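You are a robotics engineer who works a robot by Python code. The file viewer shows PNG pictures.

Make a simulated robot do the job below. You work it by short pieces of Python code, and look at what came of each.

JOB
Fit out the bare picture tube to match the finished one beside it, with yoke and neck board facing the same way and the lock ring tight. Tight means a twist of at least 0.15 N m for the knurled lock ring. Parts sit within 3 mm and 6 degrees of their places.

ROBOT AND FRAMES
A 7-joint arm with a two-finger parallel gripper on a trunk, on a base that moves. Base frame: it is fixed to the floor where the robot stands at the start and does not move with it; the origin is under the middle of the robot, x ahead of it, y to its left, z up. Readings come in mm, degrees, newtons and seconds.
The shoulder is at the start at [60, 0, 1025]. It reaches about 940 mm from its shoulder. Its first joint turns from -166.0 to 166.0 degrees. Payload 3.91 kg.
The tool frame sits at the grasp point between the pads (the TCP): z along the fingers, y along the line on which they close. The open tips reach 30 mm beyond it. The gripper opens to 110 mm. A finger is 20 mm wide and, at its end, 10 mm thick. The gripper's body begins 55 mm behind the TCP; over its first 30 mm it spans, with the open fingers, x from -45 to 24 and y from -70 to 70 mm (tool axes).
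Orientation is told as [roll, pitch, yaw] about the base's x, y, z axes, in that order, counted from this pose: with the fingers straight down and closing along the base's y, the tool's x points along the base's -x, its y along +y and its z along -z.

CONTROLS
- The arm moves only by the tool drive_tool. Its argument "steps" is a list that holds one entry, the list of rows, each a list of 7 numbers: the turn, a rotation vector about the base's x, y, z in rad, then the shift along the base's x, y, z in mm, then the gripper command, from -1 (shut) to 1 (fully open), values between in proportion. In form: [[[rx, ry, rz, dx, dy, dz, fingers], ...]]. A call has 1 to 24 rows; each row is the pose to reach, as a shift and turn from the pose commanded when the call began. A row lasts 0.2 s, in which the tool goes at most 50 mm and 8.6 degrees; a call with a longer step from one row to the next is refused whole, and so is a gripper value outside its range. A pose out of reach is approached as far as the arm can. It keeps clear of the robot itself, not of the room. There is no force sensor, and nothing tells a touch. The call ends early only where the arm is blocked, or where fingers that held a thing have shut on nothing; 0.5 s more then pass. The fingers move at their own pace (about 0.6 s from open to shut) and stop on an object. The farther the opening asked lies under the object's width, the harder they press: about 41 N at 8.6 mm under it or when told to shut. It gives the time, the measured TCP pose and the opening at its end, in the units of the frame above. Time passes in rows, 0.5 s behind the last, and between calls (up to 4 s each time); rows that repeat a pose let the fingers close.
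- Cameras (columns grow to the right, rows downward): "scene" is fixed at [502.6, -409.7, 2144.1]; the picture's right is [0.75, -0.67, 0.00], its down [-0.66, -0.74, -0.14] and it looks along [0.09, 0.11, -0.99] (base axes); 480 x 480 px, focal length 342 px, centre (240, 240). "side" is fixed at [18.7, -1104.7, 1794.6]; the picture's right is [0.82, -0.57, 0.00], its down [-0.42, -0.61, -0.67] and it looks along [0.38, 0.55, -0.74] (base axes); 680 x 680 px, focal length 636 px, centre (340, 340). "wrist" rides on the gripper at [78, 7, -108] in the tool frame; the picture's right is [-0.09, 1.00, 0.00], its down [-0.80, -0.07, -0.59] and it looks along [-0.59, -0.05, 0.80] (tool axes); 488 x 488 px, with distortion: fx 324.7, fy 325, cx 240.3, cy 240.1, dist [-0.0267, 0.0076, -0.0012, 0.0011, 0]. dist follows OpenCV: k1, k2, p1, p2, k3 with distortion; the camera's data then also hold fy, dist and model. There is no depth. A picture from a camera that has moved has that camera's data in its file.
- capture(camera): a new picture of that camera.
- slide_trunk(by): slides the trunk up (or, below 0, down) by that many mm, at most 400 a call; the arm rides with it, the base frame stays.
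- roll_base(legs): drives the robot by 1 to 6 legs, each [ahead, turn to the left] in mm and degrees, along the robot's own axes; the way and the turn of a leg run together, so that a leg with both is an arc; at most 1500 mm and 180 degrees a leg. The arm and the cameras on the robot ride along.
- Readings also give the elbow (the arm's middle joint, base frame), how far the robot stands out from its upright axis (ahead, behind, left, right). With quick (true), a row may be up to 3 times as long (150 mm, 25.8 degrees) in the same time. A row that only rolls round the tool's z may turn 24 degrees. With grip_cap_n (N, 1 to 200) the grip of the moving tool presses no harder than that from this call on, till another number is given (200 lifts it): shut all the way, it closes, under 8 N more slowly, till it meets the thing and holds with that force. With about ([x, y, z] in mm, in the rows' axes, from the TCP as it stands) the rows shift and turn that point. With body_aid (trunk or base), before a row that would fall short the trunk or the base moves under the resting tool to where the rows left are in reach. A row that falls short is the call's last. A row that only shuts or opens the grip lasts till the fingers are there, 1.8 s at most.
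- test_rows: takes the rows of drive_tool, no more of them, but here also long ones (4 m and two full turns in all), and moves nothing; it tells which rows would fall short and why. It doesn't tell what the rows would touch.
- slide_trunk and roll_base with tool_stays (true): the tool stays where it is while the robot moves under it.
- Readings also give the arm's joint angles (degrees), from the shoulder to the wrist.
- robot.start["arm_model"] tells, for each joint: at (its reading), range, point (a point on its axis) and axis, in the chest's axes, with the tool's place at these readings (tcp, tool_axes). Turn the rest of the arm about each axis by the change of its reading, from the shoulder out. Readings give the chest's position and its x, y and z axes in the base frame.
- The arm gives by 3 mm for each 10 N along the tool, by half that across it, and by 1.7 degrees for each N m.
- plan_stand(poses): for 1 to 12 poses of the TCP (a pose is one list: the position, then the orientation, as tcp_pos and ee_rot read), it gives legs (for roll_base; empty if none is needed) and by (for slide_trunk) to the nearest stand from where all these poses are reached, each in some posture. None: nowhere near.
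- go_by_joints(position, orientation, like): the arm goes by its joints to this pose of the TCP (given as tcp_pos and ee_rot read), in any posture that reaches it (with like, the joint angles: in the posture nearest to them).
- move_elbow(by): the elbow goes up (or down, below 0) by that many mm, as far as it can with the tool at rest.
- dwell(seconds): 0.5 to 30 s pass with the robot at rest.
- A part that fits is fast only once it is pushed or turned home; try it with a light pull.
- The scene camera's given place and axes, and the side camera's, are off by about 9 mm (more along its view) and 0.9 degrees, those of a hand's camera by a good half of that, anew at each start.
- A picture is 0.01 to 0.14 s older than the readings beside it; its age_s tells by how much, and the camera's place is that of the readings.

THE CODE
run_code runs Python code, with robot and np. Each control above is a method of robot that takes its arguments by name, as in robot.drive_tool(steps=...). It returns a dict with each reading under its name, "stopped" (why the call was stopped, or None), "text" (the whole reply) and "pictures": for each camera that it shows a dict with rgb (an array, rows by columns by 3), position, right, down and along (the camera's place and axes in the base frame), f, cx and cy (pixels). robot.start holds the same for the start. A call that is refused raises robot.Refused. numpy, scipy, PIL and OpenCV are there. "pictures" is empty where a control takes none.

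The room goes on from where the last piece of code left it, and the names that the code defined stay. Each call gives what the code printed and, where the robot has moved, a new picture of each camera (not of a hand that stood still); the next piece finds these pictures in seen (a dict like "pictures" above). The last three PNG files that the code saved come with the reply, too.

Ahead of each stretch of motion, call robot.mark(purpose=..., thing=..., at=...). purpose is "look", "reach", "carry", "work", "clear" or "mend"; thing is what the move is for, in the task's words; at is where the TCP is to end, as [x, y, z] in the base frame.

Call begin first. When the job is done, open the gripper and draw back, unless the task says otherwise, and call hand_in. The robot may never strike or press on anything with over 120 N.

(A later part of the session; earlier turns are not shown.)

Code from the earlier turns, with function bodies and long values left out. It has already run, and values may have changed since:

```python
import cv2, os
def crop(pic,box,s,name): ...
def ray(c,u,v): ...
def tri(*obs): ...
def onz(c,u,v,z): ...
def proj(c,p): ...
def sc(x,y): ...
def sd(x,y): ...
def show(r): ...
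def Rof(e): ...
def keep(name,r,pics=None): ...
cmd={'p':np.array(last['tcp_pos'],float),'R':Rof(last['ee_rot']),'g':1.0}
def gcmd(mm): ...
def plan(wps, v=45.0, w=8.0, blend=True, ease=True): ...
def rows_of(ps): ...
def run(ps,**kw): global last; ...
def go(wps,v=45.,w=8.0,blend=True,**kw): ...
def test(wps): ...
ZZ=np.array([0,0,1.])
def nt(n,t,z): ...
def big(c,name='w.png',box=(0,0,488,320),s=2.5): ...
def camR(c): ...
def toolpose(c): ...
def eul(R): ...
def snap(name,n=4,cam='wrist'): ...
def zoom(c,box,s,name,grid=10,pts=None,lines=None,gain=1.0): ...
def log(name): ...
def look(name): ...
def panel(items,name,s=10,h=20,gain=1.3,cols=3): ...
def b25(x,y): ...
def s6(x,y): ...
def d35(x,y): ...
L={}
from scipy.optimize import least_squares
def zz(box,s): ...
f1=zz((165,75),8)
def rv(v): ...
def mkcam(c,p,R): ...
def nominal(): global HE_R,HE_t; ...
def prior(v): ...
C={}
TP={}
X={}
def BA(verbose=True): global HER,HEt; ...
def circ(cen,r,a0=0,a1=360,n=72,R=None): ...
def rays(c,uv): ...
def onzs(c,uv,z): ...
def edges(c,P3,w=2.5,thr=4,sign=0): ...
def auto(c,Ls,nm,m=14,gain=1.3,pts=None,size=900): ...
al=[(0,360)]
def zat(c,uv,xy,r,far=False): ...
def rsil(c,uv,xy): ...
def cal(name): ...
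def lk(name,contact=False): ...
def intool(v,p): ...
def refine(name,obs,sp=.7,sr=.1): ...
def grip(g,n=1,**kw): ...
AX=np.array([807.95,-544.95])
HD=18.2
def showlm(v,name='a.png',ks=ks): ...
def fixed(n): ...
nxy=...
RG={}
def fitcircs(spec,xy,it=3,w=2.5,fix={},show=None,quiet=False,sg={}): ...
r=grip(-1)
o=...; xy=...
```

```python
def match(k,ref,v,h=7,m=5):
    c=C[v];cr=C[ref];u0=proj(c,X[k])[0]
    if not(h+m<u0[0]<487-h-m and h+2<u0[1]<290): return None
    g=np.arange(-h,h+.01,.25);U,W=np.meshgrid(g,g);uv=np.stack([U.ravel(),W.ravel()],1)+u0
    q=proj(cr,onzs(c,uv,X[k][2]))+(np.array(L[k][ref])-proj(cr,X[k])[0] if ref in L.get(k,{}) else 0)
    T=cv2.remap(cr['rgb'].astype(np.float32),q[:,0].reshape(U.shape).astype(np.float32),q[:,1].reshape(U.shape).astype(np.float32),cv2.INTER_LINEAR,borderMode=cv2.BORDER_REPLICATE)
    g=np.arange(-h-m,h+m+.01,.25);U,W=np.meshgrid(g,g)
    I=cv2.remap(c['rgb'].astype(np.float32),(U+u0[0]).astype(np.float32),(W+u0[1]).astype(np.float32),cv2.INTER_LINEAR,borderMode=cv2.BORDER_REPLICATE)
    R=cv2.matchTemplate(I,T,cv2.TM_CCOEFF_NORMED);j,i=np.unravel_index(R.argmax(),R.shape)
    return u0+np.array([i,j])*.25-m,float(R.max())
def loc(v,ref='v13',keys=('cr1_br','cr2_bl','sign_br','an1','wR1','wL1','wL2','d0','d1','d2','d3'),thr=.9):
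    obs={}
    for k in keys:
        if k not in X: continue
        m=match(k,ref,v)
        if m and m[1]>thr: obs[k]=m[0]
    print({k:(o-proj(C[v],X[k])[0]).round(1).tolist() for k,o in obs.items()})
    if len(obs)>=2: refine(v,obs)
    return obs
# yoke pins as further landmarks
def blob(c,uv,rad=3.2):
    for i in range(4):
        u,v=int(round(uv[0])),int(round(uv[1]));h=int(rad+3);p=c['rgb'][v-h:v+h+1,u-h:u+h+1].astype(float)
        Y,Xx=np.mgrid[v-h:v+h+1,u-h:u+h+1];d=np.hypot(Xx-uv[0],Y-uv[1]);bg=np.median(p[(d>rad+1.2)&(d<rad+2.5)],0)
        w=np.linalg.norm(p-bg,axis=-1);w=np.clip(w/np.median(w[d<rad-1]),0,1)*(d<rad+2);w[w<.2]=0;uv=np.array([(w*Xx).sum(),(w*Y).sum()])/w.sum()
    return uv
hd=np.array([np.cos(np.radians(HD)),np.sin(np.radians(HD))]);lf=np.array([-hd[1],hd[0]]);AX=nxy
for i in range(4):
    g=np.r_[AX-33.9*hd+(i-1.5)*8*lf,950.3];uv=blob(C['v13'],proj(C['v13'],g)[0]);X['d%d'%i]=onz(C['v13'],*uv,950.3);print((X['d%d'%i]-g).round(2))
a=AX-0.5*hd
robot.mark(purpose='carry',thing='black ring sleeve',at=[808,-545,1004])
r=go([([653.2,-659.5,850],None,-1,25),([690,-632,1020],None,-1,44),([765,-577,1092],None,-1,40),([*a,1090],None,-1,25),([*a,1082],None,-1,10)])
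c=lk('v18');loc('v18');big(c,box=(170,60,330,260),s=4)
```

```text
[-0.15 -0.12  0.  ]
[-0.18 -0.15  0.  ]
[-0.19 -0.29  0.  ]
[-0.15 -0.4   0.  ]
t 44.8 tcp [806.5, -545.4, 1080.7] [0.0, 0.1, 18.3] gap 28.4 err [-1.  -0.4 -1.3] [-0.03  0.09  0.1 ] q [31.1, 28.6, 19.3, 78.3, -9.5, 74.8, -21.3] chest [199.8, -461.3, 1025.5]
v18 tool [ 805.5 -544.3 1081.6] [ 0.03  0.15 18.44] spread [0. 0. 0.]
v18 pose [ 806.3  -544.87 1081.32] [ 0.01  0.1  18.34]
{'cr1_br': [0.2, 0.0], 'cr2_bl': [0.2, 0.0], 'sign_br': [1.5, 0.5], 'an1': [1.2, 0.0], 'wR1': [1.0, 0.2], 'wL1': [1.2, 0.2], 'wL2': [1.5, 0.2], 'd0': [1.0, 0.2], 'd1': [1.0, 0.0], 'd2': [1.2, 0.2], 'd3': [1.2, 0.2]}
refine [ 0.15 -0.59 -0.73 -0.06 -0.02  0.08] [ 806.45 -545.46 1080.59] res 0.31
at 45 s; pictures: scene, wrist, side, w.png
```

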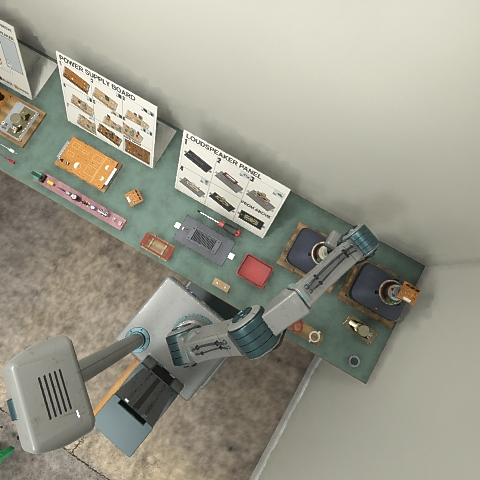

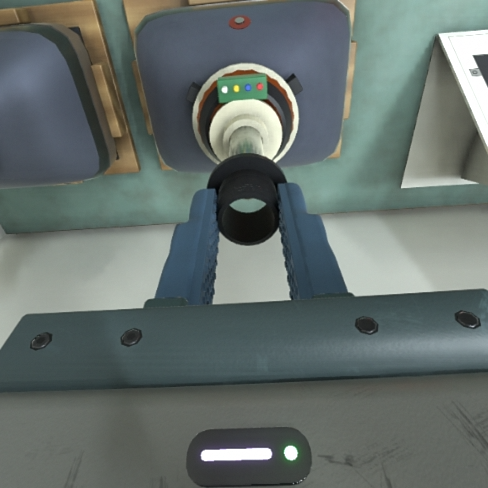

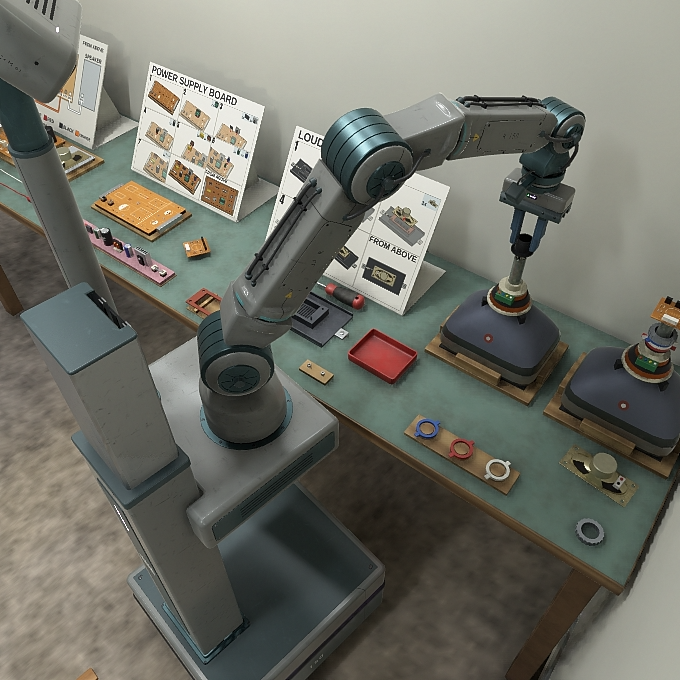

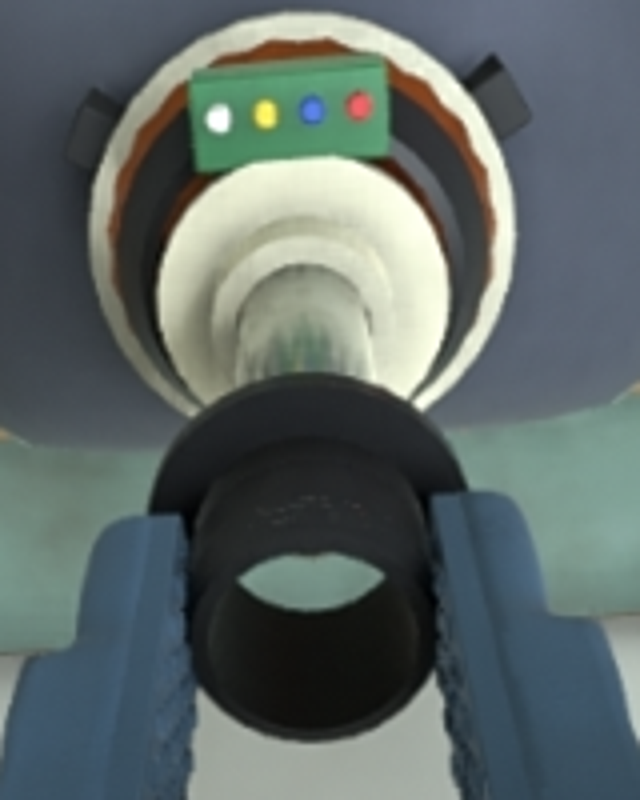

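```python
a2=a+[0.8,0.4]
r=go([([*a2,1070],None,None,8),([*a2,1054],None,None,5)])
c=lk('v19',True);loc('v19')
if abs(r['tcp_pos'][2]-1053.2)<2:
    r=go([([*a2,1012],None,None,14),([*a2,1002],None,None,5)])
    c=lk('v20',True);loc('v20')
big(c,box=(170,60,330,300),s=4)
```

```text
t 46.3 tcp [807.3, -546.1, 1053.5] [-0.1, 0.1, 18.3] gap 28.4 err [-1.  -1.5 -0.5] [-0.13  0.06  0.1 ] q [31.0, 29.6, 18.9, 81.3, -9.8, 70.7, -21.0] chest [199.9, -461.4, 1025.5]
v19 tool [ 807.1 -545.5 1052.6] [-0.03  0.19 18.5 ] spread [0. 0. 0.]
v19 pose [ 807.21 -545.81 1053.03] [-0.06  0.14 18.4 ]
{'cr1_br': [-1.2, 0.5], 'cr2_bl': [-0.5, -0.2], 'sign_br': [0.5, 0.0], 'an1': [0.0, -0.5], 'wR1': [-0.5, -0.5], 'wL1': [-0.5, -0.5], 'wL2': [0.0, -0.2], 'd0': [-0.5, -0.2], 'd1': [-0.5, -0.5], 'd2': [-0.2, -0.2], 'd3': [-0.2, -0.2]}
refine [ 0.32  0.34 -0.82  0.01  0.01  0.06] [ 807.54 -545.47 1052.21] res 0.74
t 47.7 tcp [807.8, -544.5, 1004.5] [-0.1, 0.0, 18.5] gap 28.4 err [-0.5  0.1  2.5] [-0.09 -0.03  0.3 ] q [30.5, 31.9, 18.0, 85.8, -10.6, 64.0, -20.2] chest [199.5, -461.5, 1025.6]
v20 tool [ 807.8 -544.  1005. ] [-0.09 -0.02 18.52] spread [0. 0. 0.]
v20 pose [ 807.81 -544.24 1004.77] [-0.1  -0.01 18.51]
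{'cr2_bl': [1.0, 1.0], 'an1': [1.2, 1.0], 'wR1': [2.0, 0.0], 'wL1': [0.5, 0.0], 'wL2': [1.5, 0.8], 'd0': [1.2, 1.2], 'd1': [1.2, 1.0], 'd2': [1.2, 1.0], 'd3': [1.5, 1.0]}
refine [-0.22 -0.75  0.09 -0.06  0.02 -0.06] [ 807.59 -544.99 1004.86] res 0.8
at 48 s; pictures: scene, wrist, side, w.png
```

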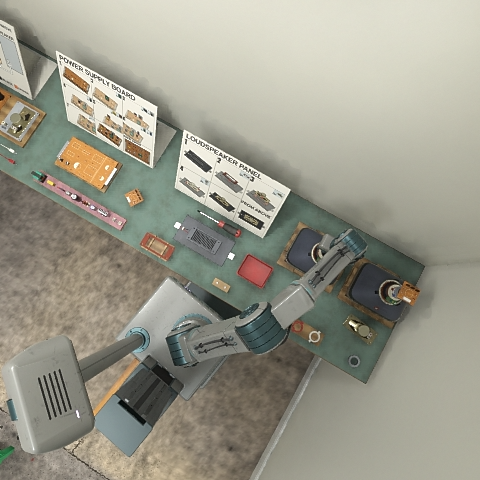

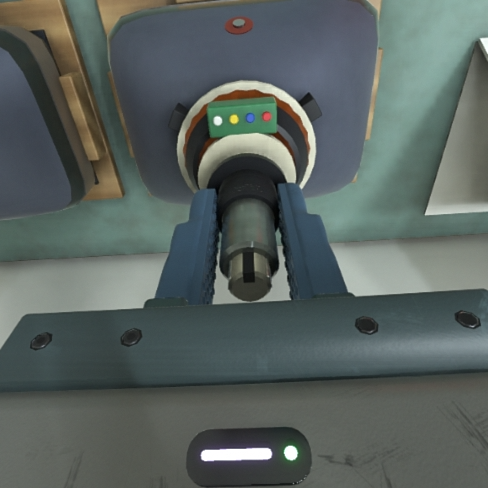

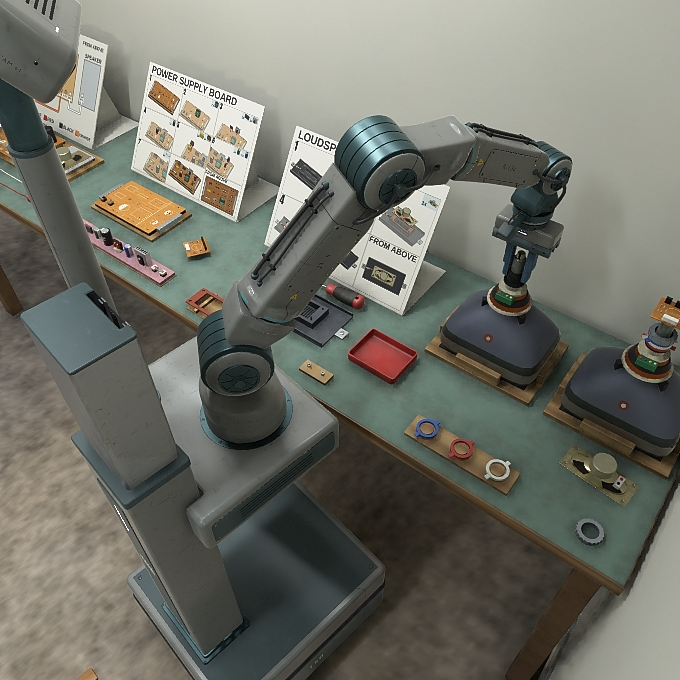

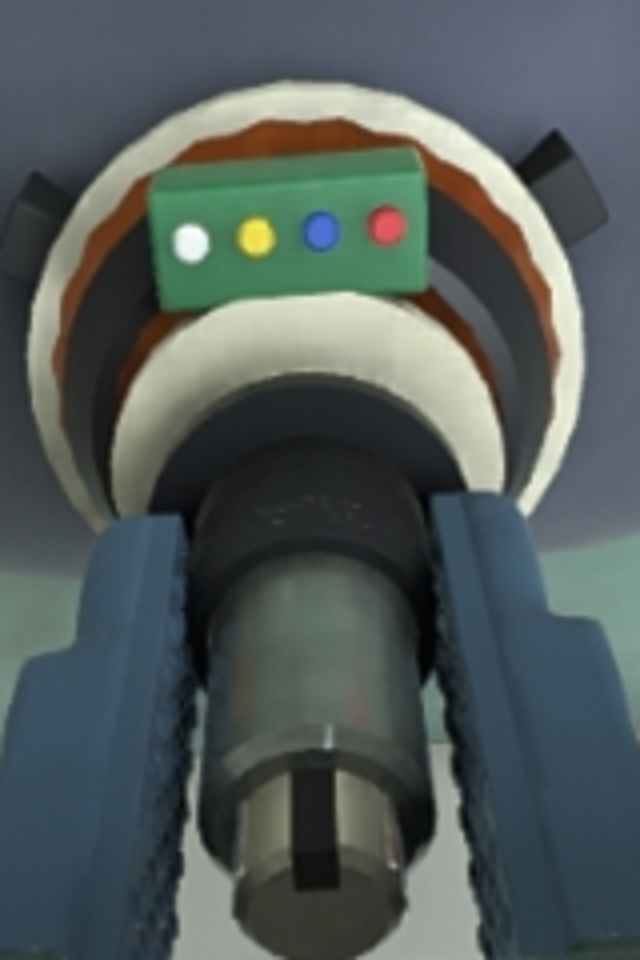

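```python
robot.mark(purpose='work',thing='black ring sleeve',at=[808,-545,1004])
r=go([([*a2,997],None,None,3)])
c=lk('v21',True);loc('v21')
r=go([([*a2,1008.5],None,None,5)])
c=lk('v22',True);loc('v22')
for v in('v20','v21','v22'):
    z=TP[v][0][2]
    fitcircs({'flb':(z-41.3,20.6,{v:[(140,255)]})},TP[v][0][:2]-.5*hd,w=2.5,fix={'flb':'zr'},sg={'flb':1})
```

```text
t 48.3 tcp [807.8, -544.5, 1004.5] [-0.2, 0.0, 18.5] gap 28.4 err [-0.5  0.1  7.5] [-0.19 -0.06  0.3 ] q [30.4, 32.1, 18.0, 85.6, -10.7, 64.0, -20.2] chest [198.0, -461.4, 1025.7]
v21 tool [ 807.8 -543.9 1005. ] [-0.14 -0.01 18.55] spread [0. 0. 0.]
v21 pose [ 807.82 -544.22 1004.77] [-0.17 -0.01 18.53]
{'cr2_bl': [0.8, 1.0], 'an1': [1.2, 1.0], 'wR1': [2.0, -0.2], 'wL1': [0.2, -0.2], 'wL2': [1.5, 0.8], 'd0': [1.2, 1.0], 'd1': [1.2, 1.0], 'd2': [1.5, 1.0], 'd3': [1.2, 1.0]}
refine [-0.2  -0.75  0.17 -0.03  0.03 -0.04] [ 807.62 -544.96 1004.94] res 0.95
t 49.3 tcp [807.9, -544.5, 1004.5] [0.0, 0.3, 18.5] gap 28.4 err [-0.4  0.1 -4. ] [-0.09  0.28  0.3 ] q [30.5, 31.9, 18.0, 85.7, -10.6, 64.2, -20.3] chest [199.3, -462.9, 1024.6]
v22 tool [ 807.4 -544.1 1005. ] [-0.02  0.19 18.6 ] spread [0. 0. 0.]
v22 pose [ 807.65 -544.29 1004.73] [-0.01  0.24 18.55]
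{'cr2_bl': [0.8, 0.0], 'an1': [1.5, 0.0], 'wR1': [2.0, -1.0], 'wL1': [0.5, -1.0], 'wL2': [1.8, 0.0], 'd0': [1.5, 0.2], 'd1': [1.5, 0.2], 'd2': [1.5, 0.0], 'd3': [1.5, 0.2]}
refine [ 0.1  -0.72  0.29 -0.03 -0.06 -0.01] [ 807.75 -545.01 1005.02] res 0.89
axis [ 807.08 -545.21] {'flb': (963.56, 20.6), 'res': 0.1} n 23
axis [ 807.1  -545.21] {'flb': (963.64, 20.6), 'res': 0.09} n 24
axis [ 807.12 -545.23] {'flb': (963.72, 20.6), 'res': 0.08} n 24
at 49 s; pictures: scene, wrist, side
```

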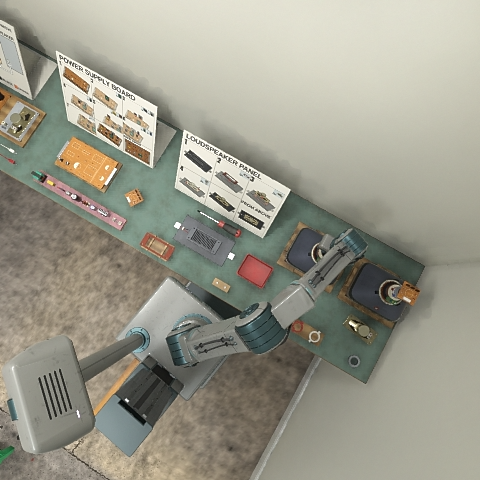

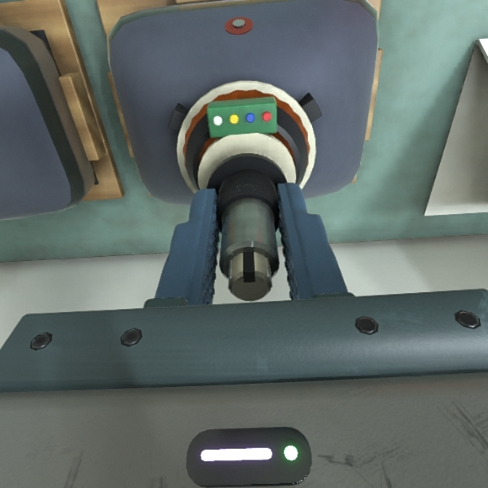

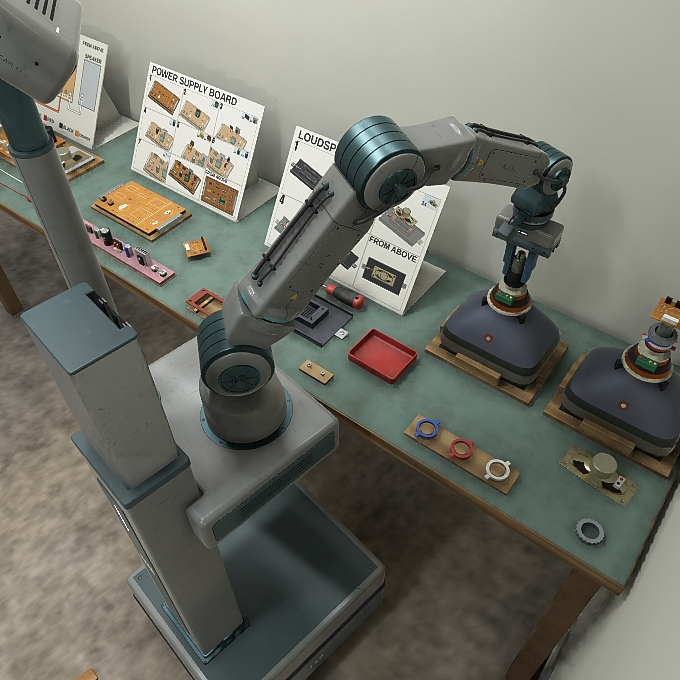

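```python
mxy=np.mean([X[k][:2] for k in('m_fl','m_bl','m_fr','m_br')],0);print(mxy)
def ang(p,c0): d=p[:2]-c0;return round(float(np.degrees(np.arctan2(d[1],d[0]))),1),round(float(np.linalg.norm(d)),1)
c=C['v1']
for n,uv,z in [('blue',f1(665,794),982),('white',f1(777,798),976.5),('redL',f1(819,833),971),('redR',f1(241,924),971)]: print(n,ang(onz(c,*uv,z),mxy),zat(c,uv,mxy,29.5))
def tabs(xy,z,a,th=5.5,ro=29.2,hw=3.5):
    out=[]
    for b in(a,a+180):
        e=np.array([np.cos(np.radians(b)),np.sin(np.radians(b)),0]);f=np.array([-e[1],e[0],0]);o=np.r_[xy,z]
        out.append(np.array([o+20.7*e+hw*f,o+ro*e+hw*f,o+ro*e-hw*f,o+20.7*e-hw*f]))
        out.append(np.array([o+ro*e+hw*f,o+ro*e+hw*f-th*ZZ,o+ro*e-hw*f-th*ZZ,o+ro*e-hw*f]))
    return out
for n in('w','r','b'):
    m=(X['t'+n+'1']+X['t'+n+'2'])/2;k={'w':'white','r':'red','b':'blue'}[n];print(k,ang(onz(C['v14'],*np.mean([L['t'+n+'1']['v14'],L['t'+n+'2']['v14']],0),781),RG[k]))
TA={'red':(971,104),'white':(976.5,141),'blue':(982,159)}
for v,nm in(('v1','a.png'),('D','b.png'),('S','c.png')):
    auto(C[v],[proj(C[v],q) for z,a_ in TA.values() for q in tabs(mxy,z,a_)],nm,m=6)
```

```text
[ 894.01337664 -806.5469848 ]
blue (160.1, 29.8) (np.float64(981.7), np.float64(159.8))
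white (135.5, 30.4) (np.float64(975.1), np.float64(132.8))
redL (111.0, 29.4) (np.float64(971.6), np.float64(112.4))
redR (-77.3, 28.0) (np.float64(986.0), np.float64(243.4))
white (-1.3, 28.7)
red (-1.5, 28.8)
blue (-2.4, 28.7)
at 49 s; pictures: a.png, b.png, c.png
```

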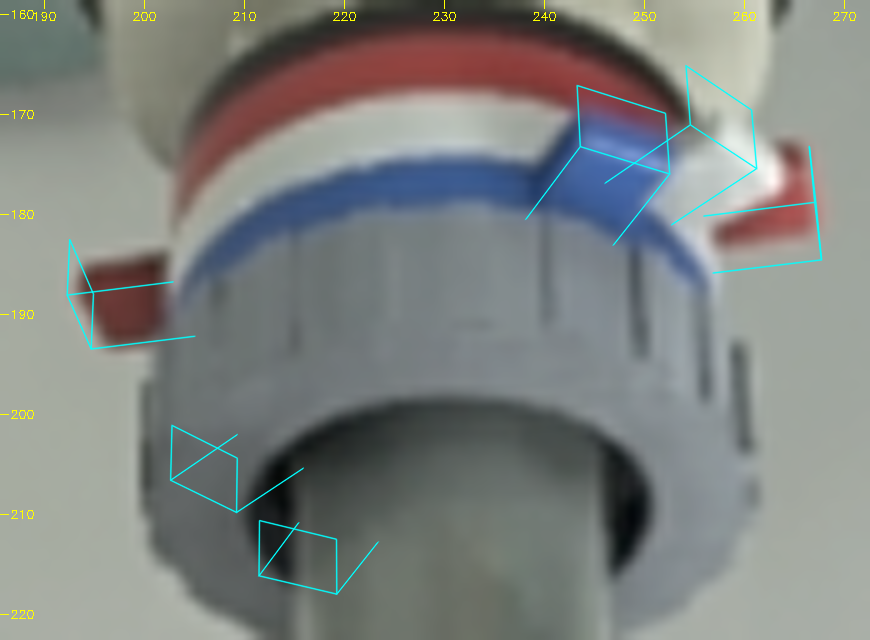

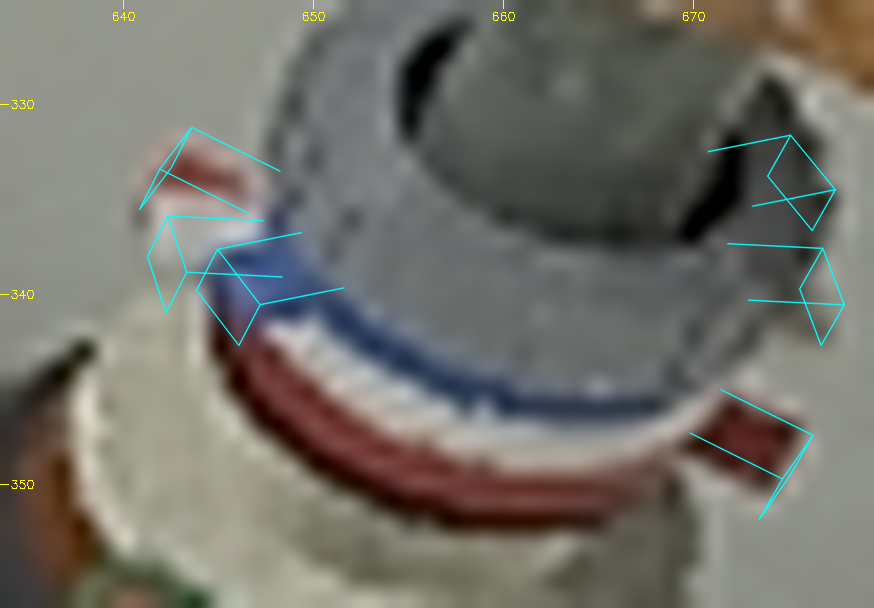

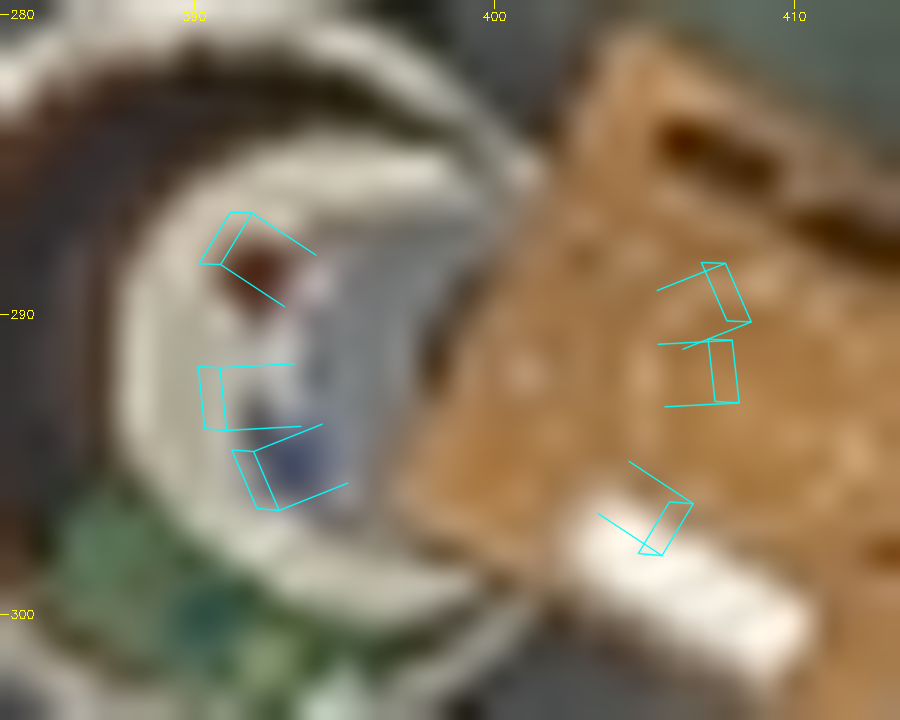

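```python
TA={'red':(970.2,107),'white':(975.7,131),'blue':(981.2,159)}
for v,nm in(('v1','a.png'),('D','b.png')):
    auto(C[v],[proj(C[v],q) for z,a_ in TA.values() for q in tabs(mxy,z,a_,th=2.8,ro=28.8)],nm,m=6,size=1100)
print([proj(C[v],[*mxy,975]).round() for v in ('v10','v13','v2','v3')])
```

```text
[array([[-84., 157.]]), array([[-138.,  180.]]), array([[-268.,  -47.]]), array([[-186.,  172.]])]
at 49 s; pictures: a.png, b.png
```

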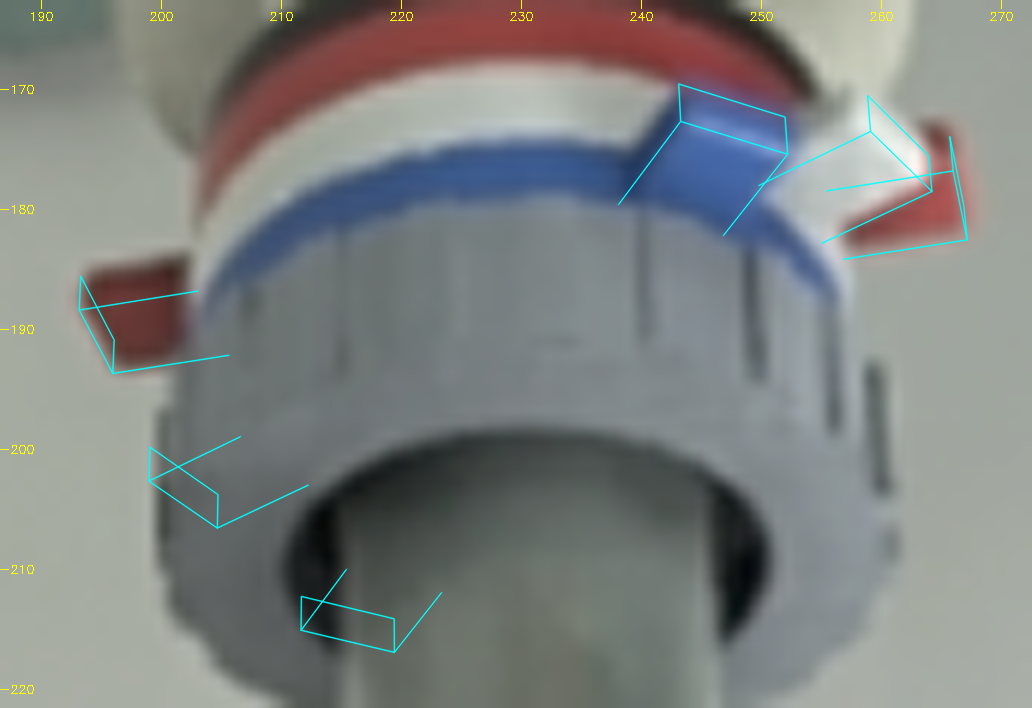

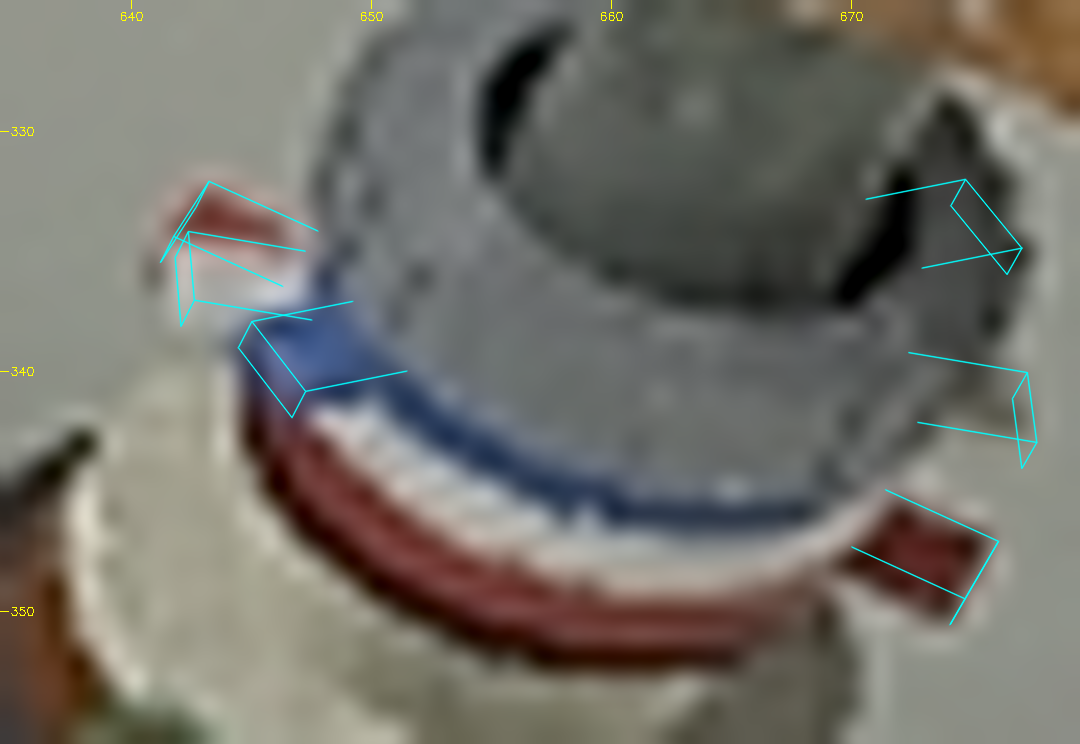

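```python
robot.mark(purpose='clear',thing='black ring sleeve',at=[808,-545,1076])
ps=[(np.r_[a2,1005.5],cmd['R'],-1),(np.r_[a2,1005.5],cmd['R'],gcmd(60))]
run(ps)
r=go([([*a2,1078],None,gcmd(60),30)])
c=lk('v23');loc('v23');big(c,'a.png',box=(170,50,330,220),s=5)
g=RG['red']
robot.mark(purpose='reach',thing='red ring',at=[*g.round(1),805])
r=go([([720,-600,1072],[0,0,12],None,40),([g[0]+10,g[1]+6,900],[0,0,-1.5],None,44),([*g,824],[0,0,-1.5],None,28)])
c=lk('v24')
xy,o=fitcircs({'out':(780,21,{'v24':[(20,55),(115,160),(200,245),(305,340)]}),'in':(780,15.3,{'v24':[(100,260)]})},g,w=3,fix={'out':'z','in':'z'},show={'v24':'b.png'})
```

```text
t 50.0 tcp [808.2, -543.9, 1005.8] [0.1, -0.1, 18.4] gap 60.0 err [-0.1  0.7  0.3] [ 0.13 -0.06  0.2 ] q [30.6, 31.9, 18.0, 85.7, -10.3, 64.0, -20.4] chest [199.2, -462.7, 1024.9]
t 51.4 tcp [806.2, -546.8, 1076.7] [0.1, -0.1, 18.4] gap 60.0 err [-2.1 -2.2 -1.3] [ 0.13 -0.06  0.2 ] q [30.5, 28.6, 18.3, 78.6, -8.9, 74.2, -21.6] chest [199.2, -462.7, 1024.9]
v23 tool [ 806.7 -545.3 1077.1] [ 0.13  0.09 18.29] spread [0. 0. 0.]
v23 pose [ 806.82 -545.75 1077.11] [ 0.09 -0.   18.31]
{'cr1_br': [-0.8, -0.8], 'cr2_bl': [-0.2, -0.2], 'sign_br': [-0.2, -0.2], 'an1': [-0.2, -0.8], 'wR1': [-0.5, -0.8], 'wL1': [-0.8, -0.8], 'wL2': [-0.2, -0.8], 'd0': [-0.5, -0.8], 'd1': [-0.2, -1.0], 'd2': [-0.5, -1.0], 'd3': [-0.5, -0.8]}
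refine [ 0.4   0.39  0.15  0.02 -0.    0.05] [ 807.21 -545.35 1077.26] res 0.36
t 54.3 tcp [569.6, -695.7, 823.5] [0.1, -0.3, -1.6] gap 60.0 err [ 1.1  0.7 -0.5] [ 0.09 -0.3  -0.1 ] q [52.2, 30.1, 6.2, 127.0, -7.8, 23.1, -29.4] chest [199.1, -462.6, 1024.1]
v24 tool [ 570.6 -693.7  823. ] [-0.04 -0.18 -1.55] spread [0. 0. 0.]
v24 pose [ 569.77 -695.03  823.38] [ 0.02 -0.19 -1.56]
axis [ 569.06 -696.58] {'out': (780.0, 21.11), 'in': (780.0, 15.77), 'res': 0.14} n 67
at 54 s; pictures: scene, wrist, side, a.png, b.png
```

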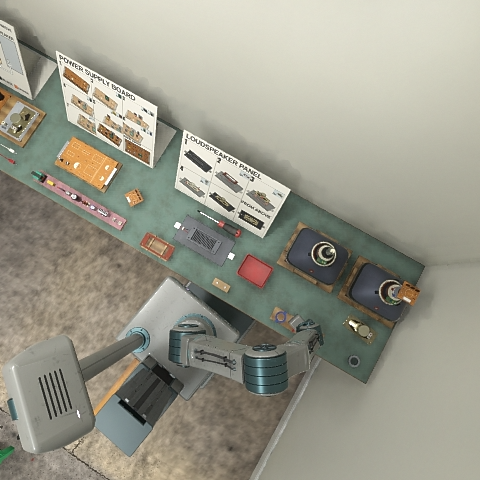

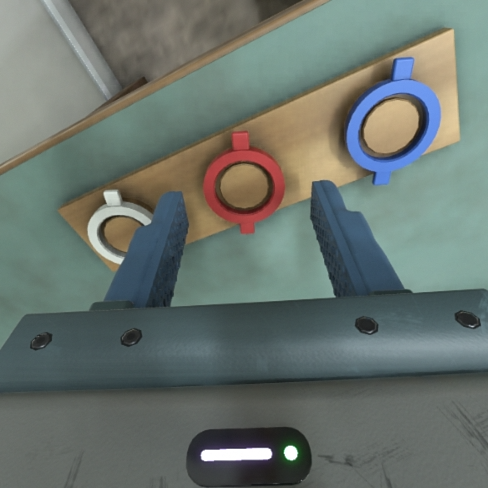

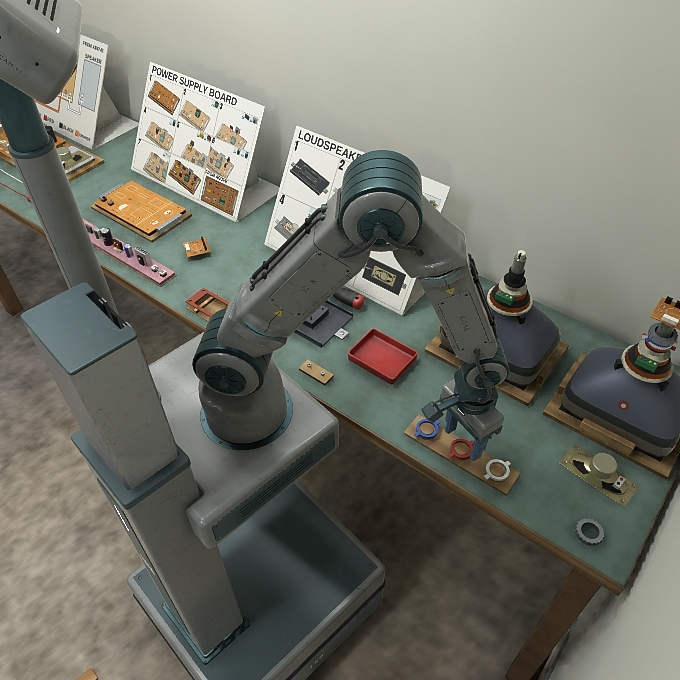

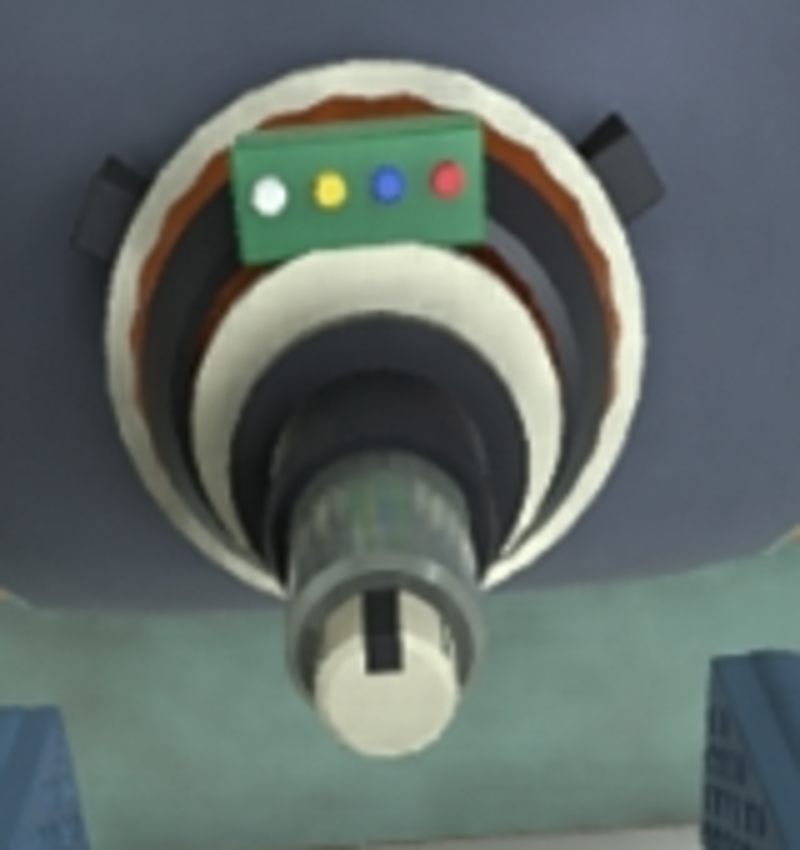

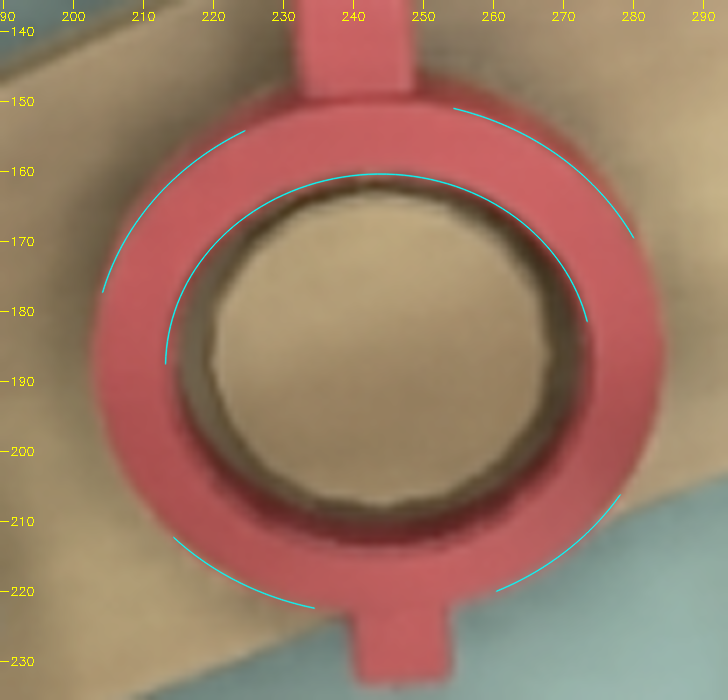

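```python
for k in ('rk_bl','rk_fr','tr1','tr2','tb1','tb2'):
    m=match(k,'v14','v24',h=6,m=6);print(k,m,m[0]-proj(C['v24'],X[k])[0])
    if m[1]>.85: L[k]['v24']=tuple(m[0])
BA(False);print(TP['v24'][0],X['ntop'],X['tr1'],X['tb1'],X['rk_bl'],X['rk_fr'])
for n in('red','blue'):
    xy,o=fitcircs({'out':(780,21,{'v24':[(20,75),(285,340)],'v14':[(20,70),(290,340)] if n=='red' else [(20,150)]}),'in':(780,15.6,{'v24':[(120,240)],'v14':[(150,240)] if n=='red' else [(230,330)]}),'ob':(775,21,{'v24':[(140,163),(197,220)]})},RG[n],w=2,fix={'ob':'r'},show={'v24':'a.png' if n=='red' else 'b.png'})
```

```text
rk_bl (array([459.83366338, 140.65422196]), 0.9483612775802612) [ 0.25 -0.25]
rk_fr (array([ 56.80923935, 209.81170674]), 0.9258226752281189) [-0.5   0.75]
tr1 (array([242.24687802, 233.52449637]), 0.7307725548744202) [ 1.5 -0.5]
tr2 (array([253.66185586, 232.38160192]), 0.8134973049163818) [-1.5 -1.5]
tb1 (array([374.06286606, 184.37802576]), 0.8786781430244446) [0.75 0.75]
tb2 (array([388.4084322 , 183.55349509]), 0.8179899454116821) [0. 0.]
cost 33.468646051026816 172 HE d [ 2.89 -3.01  0.31  0.07  0.07 -0.23] sd [0.4  0.29 0.94 0.09 0.09 0.07] HEt [  79.28    3.49 -107.38] fing [ 0.51 -0.2   0.56] fres [-0.6  0.2 -0.  -0.5  0.1 -0.8  0.   1.3  0.7  0.6  0.2 -0.7 -0.6  0.   0.1 -0. ]
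[ 569.76192759 -695.30627199  823.13565372] [ 808.50389834 -544.64536867 1031.45289015] [ 597.66110205 -701.40538958  779.02134962] [ 574.31189703 -629.57710172  778.50397825] [ 560.17566109 -583.9037014   767.01060081] [ 577.1046059  -809.13829814  766.30701615]
axis [ 568.71 -696.74] {'out': (780.76, 20.82), 'in': (781.12, 15.92), 'ob': (774.94, 21.0), 'res': 0.13} n 98
axis [ 545.32 -625.41] {'out': (780.47, 21.15), 'in': (780.93, 15.74), 'ob': (775.51, 21.0), 'res': 0.11} n 106
at 54 s; pictures: a.png, b.png
```

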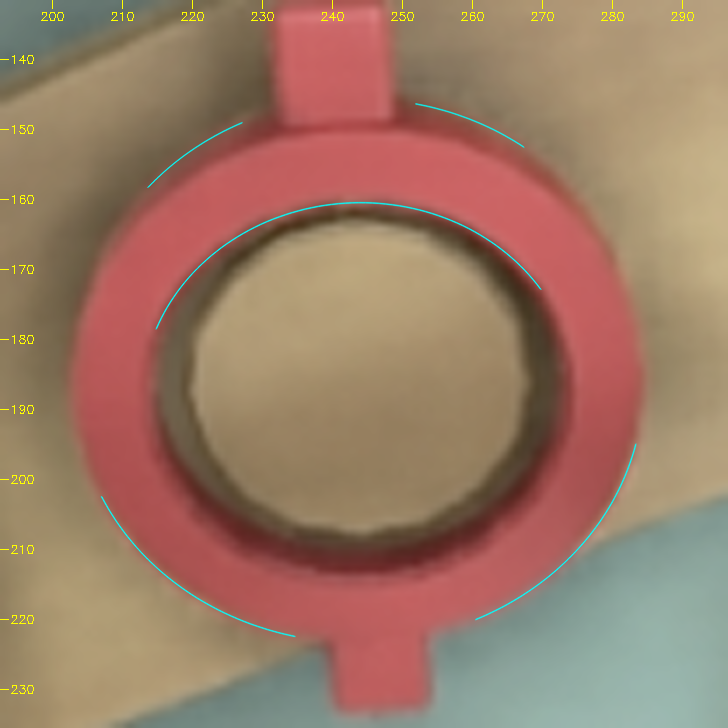

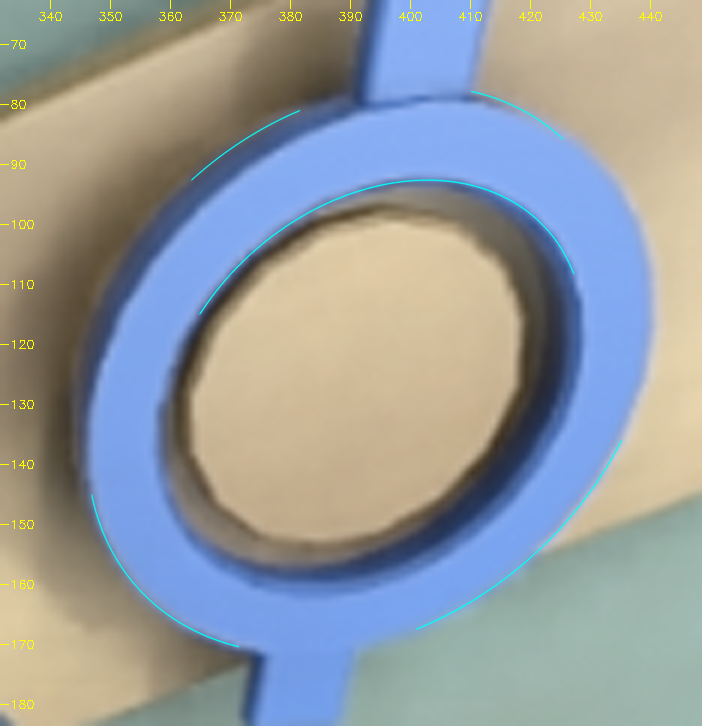

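```python
def ringfit(v,xy,z,yaw,show=None,w=2.5):
    A=lambda L_:[(a_+yaw,b_+yaw) for a_,b_ in L_]
    xy,o=fitcircs({'out':(z,21,{v:A([(15,42),(318,345),(125,160),(200,235)])}),'in':(z,15.7,{v:A([(110,250)])})},xy,w=w,fix={'out':'z','in':'z'},show={v:show} if show else None)
    t=intool(v,[*xy,z]);print('in tool',t.round(2));return xy,o,t
def pickring(n,xy,tag,err):
    tgt=np.r_[xy,805.6]-err
    r=go([(tgt,None,gcmd(56),9)]);c=lk(tag+'a')
    q,o,t=ringfit(tag+'a',xy,780.5,-1.5)
    if np.linalg.norm(t[:2])<2.2 and 24<t[2]<26.2 and o['res']<.35:
        grip(-1);c=lk(tag+'b');return ringfit(tag+'b',TP[tag+'b'][0][:2]-[t[0],0],780.5,-1.5,'a.png')
    print('not closed')
res_=pickring('red',np.array([568.8,-696.7]),'r',np.array([1.1,.9,-.9]))
```

```text
t 55.1 tcp [568.3, -697.1, 803.7] [0.1, -0.2, -1.6] gap 57.0 err [ 0.6  0.5 -2.8] [ 0.09 -0.2  -0.1 ] q [51.9, 32.7, 5.5, 126.9, -8.3, 20.5, -29.3] chest [199.1, -462.8, 1024.1]
ra tool [ 569.5 -696.4  804.5] [-0.06 -0.16 -1.48] spread [0. 0. 0.]
ra pose [ 568.65 -696.92  804.59] [ 0.02 -0.14 -1.53]
axis [ 568.72 -696.44] {'out': (780.5, 20.92), 'in': (780.5, 15.61), 'res': 0.1} n 55
in tool [ 0.    0.46 24.09]
t 56.1 tcp [568.3, -697.2, 803.7] [0.1, -0.3, -1.6] gap 40.7 err [ 0.6  0.4 -2.8] [ 0.09 -0.3  -0.1 ] q [51.9, 32.7, 5.5, 126.9, -8.3, 20.5, -29.3] chest [199.1, -462.7, 1024.1]
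rb tool [ 569.5 -696.6  804.5] [-0.07 -0.17 -1.48] spread [0. 0. 0.]
rb pose [ 568.66 -697.04  804.6 ] [ 0.01 -0.19 -1.53]
axis [ 568.73 -697.1 ] {'out': (780.5, 20.93), 'in': (780.5, 15.61), 'res': 0.11} n 52
in tool [ 0.01 -0.06 24.1 ]
at 56 s; pictures: scene, wrist, side, a.png
```

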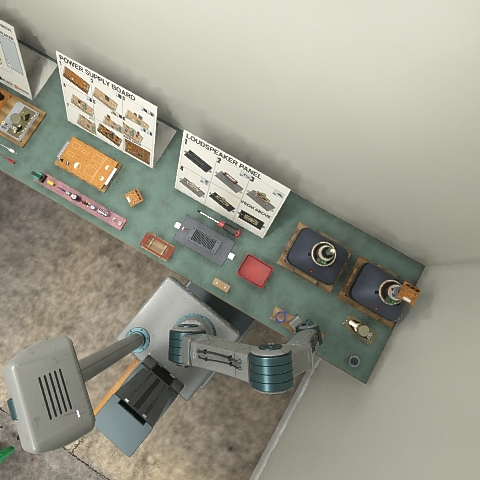

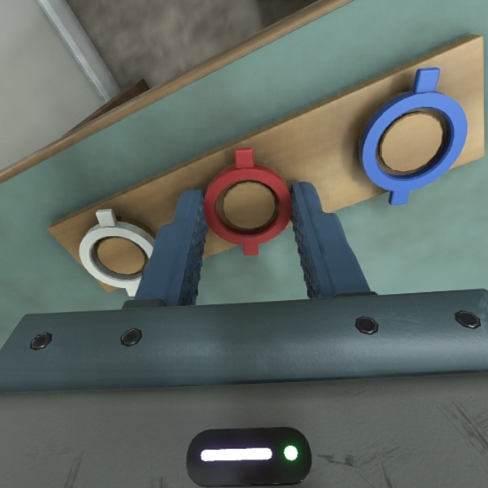

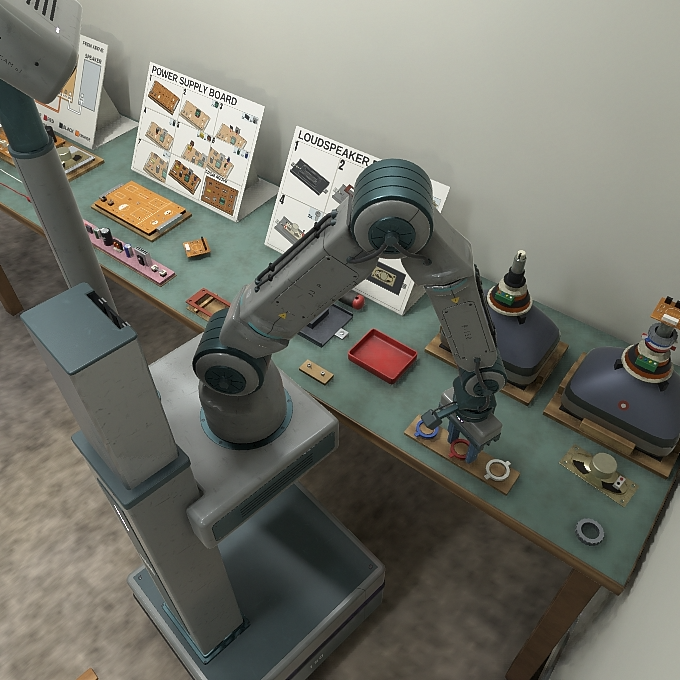

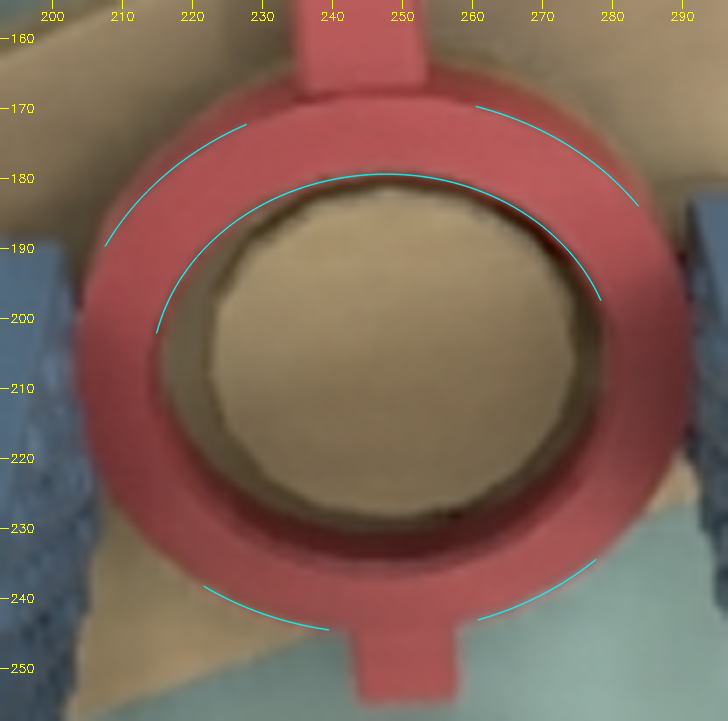

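```python
def tabang(v,xy,z,a0,both=True):
    c=C[v];res=[]
    for it in range(2):
        res=[]
        for b in ((a0,a0+180) if both is True else (a0+both,)):
            e=np.array([np.cos(np.radians(b)),np.sin(np.radians(b)),0]);f=np.array([-e[1],e[0],0]);o=np.r_[xy,z];m=[]
            for s_ in(1,-1):
                ed=edges(c,np.array([o+r_*e+s_*3.6*f for r_ in np.linspace(23.5,27.5,7)]),w=2.5,thr=2.5)
                if len(ed): m.append(np.median((onzs(c,ed,z)-o)@f))
            if len(m)==2: res.append(np.degrees(np.mean(m)/25.5))
        a0=a0+np.mean(res)
    return round(float(a0),1),np.round(res,1)
ta=tabang('rb',res_[0],779.3,-1.5);print(ta)
def carry_ring(thing,yaw,t,zend):
    p0=cmd['p'].copy();R=Rof([0,0,yaw]);a=AX-(R@np.r_[t[:2],0])[:2];y0=eul(cmd['R'])[2]
    robot.mark(purpose='carry',thing=thing,at=[808,-545,zend])
    m=p0[:2]+(a-p0[:2])*np.array([.35,.82])[:,None]
    go([([*p0[:2],p0[2]+25],None,-1,14),([*m[0],1010],[0,0,y0+(yaw-y0)*.5],-1,44),([*m[1],1082],[0,0,y0+(yaw-y0)*.9],-1,40),([*a,1080],[0,0,yaw],-1,25),([*a,1070],None,-1,10)])
    return a
ya=-73-(ta[0]+1.5)
a=carry_ring('red ring',ya,res_[2],995)
c=lk('rc');loc('rc','v23',thr=.8);big(c,box=(130,60,360,280),s=4)
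ringfit('rc',TP['rc'][0][:2],TP['rc'][0][2]-24.1,ya);
```

```text
(-1.8, array([0.1, 0. ]))
t 59.6 tcp [809.4, -543.8, 1068.4] [-0.2, -0.1, -72.8] gap 40.7 err [ 1.3  1.  -1.6] [-0.15  0.16 -0.1 ] q [19.3, 28.2, 1.7, 79.1, -0.9, 72.9, 63.7] chest [199.3, -462.6, 1024.6]
rc tool [ 809.6 -543.4 1068.9] [ -0.17   0.03 -72.71] spread [0. 0. 0.]
rc pose [ 809.2  -543.85 1068.91] [ -0.15  -0.03 -72.74]
{'cr1_br': [0.0, -0.5], 'wL1': [3.5, -4.2], 'wL2': [2.5, -3.2], 'd0': [0.8, -0.2], 'd1': [0.8, 0.0], 'd2': [0.8, -0.2], 'd3': [1.0, 0.0]}
refine [-1.02 -1.16 -2.2  -0.22 -0.03  0.28] [ 808.18 -545.01 1066.72] res 2.27
axis [ 807.83 -544.3 ] {'out': (1042.62, 21.83), 'in': (1042.62, 14.92), 'res': 0.3} n 56
in tool [ 0.88 -0.04 24.1 ]
at 60 s; pictures: scene, wrist, side, w.png
```

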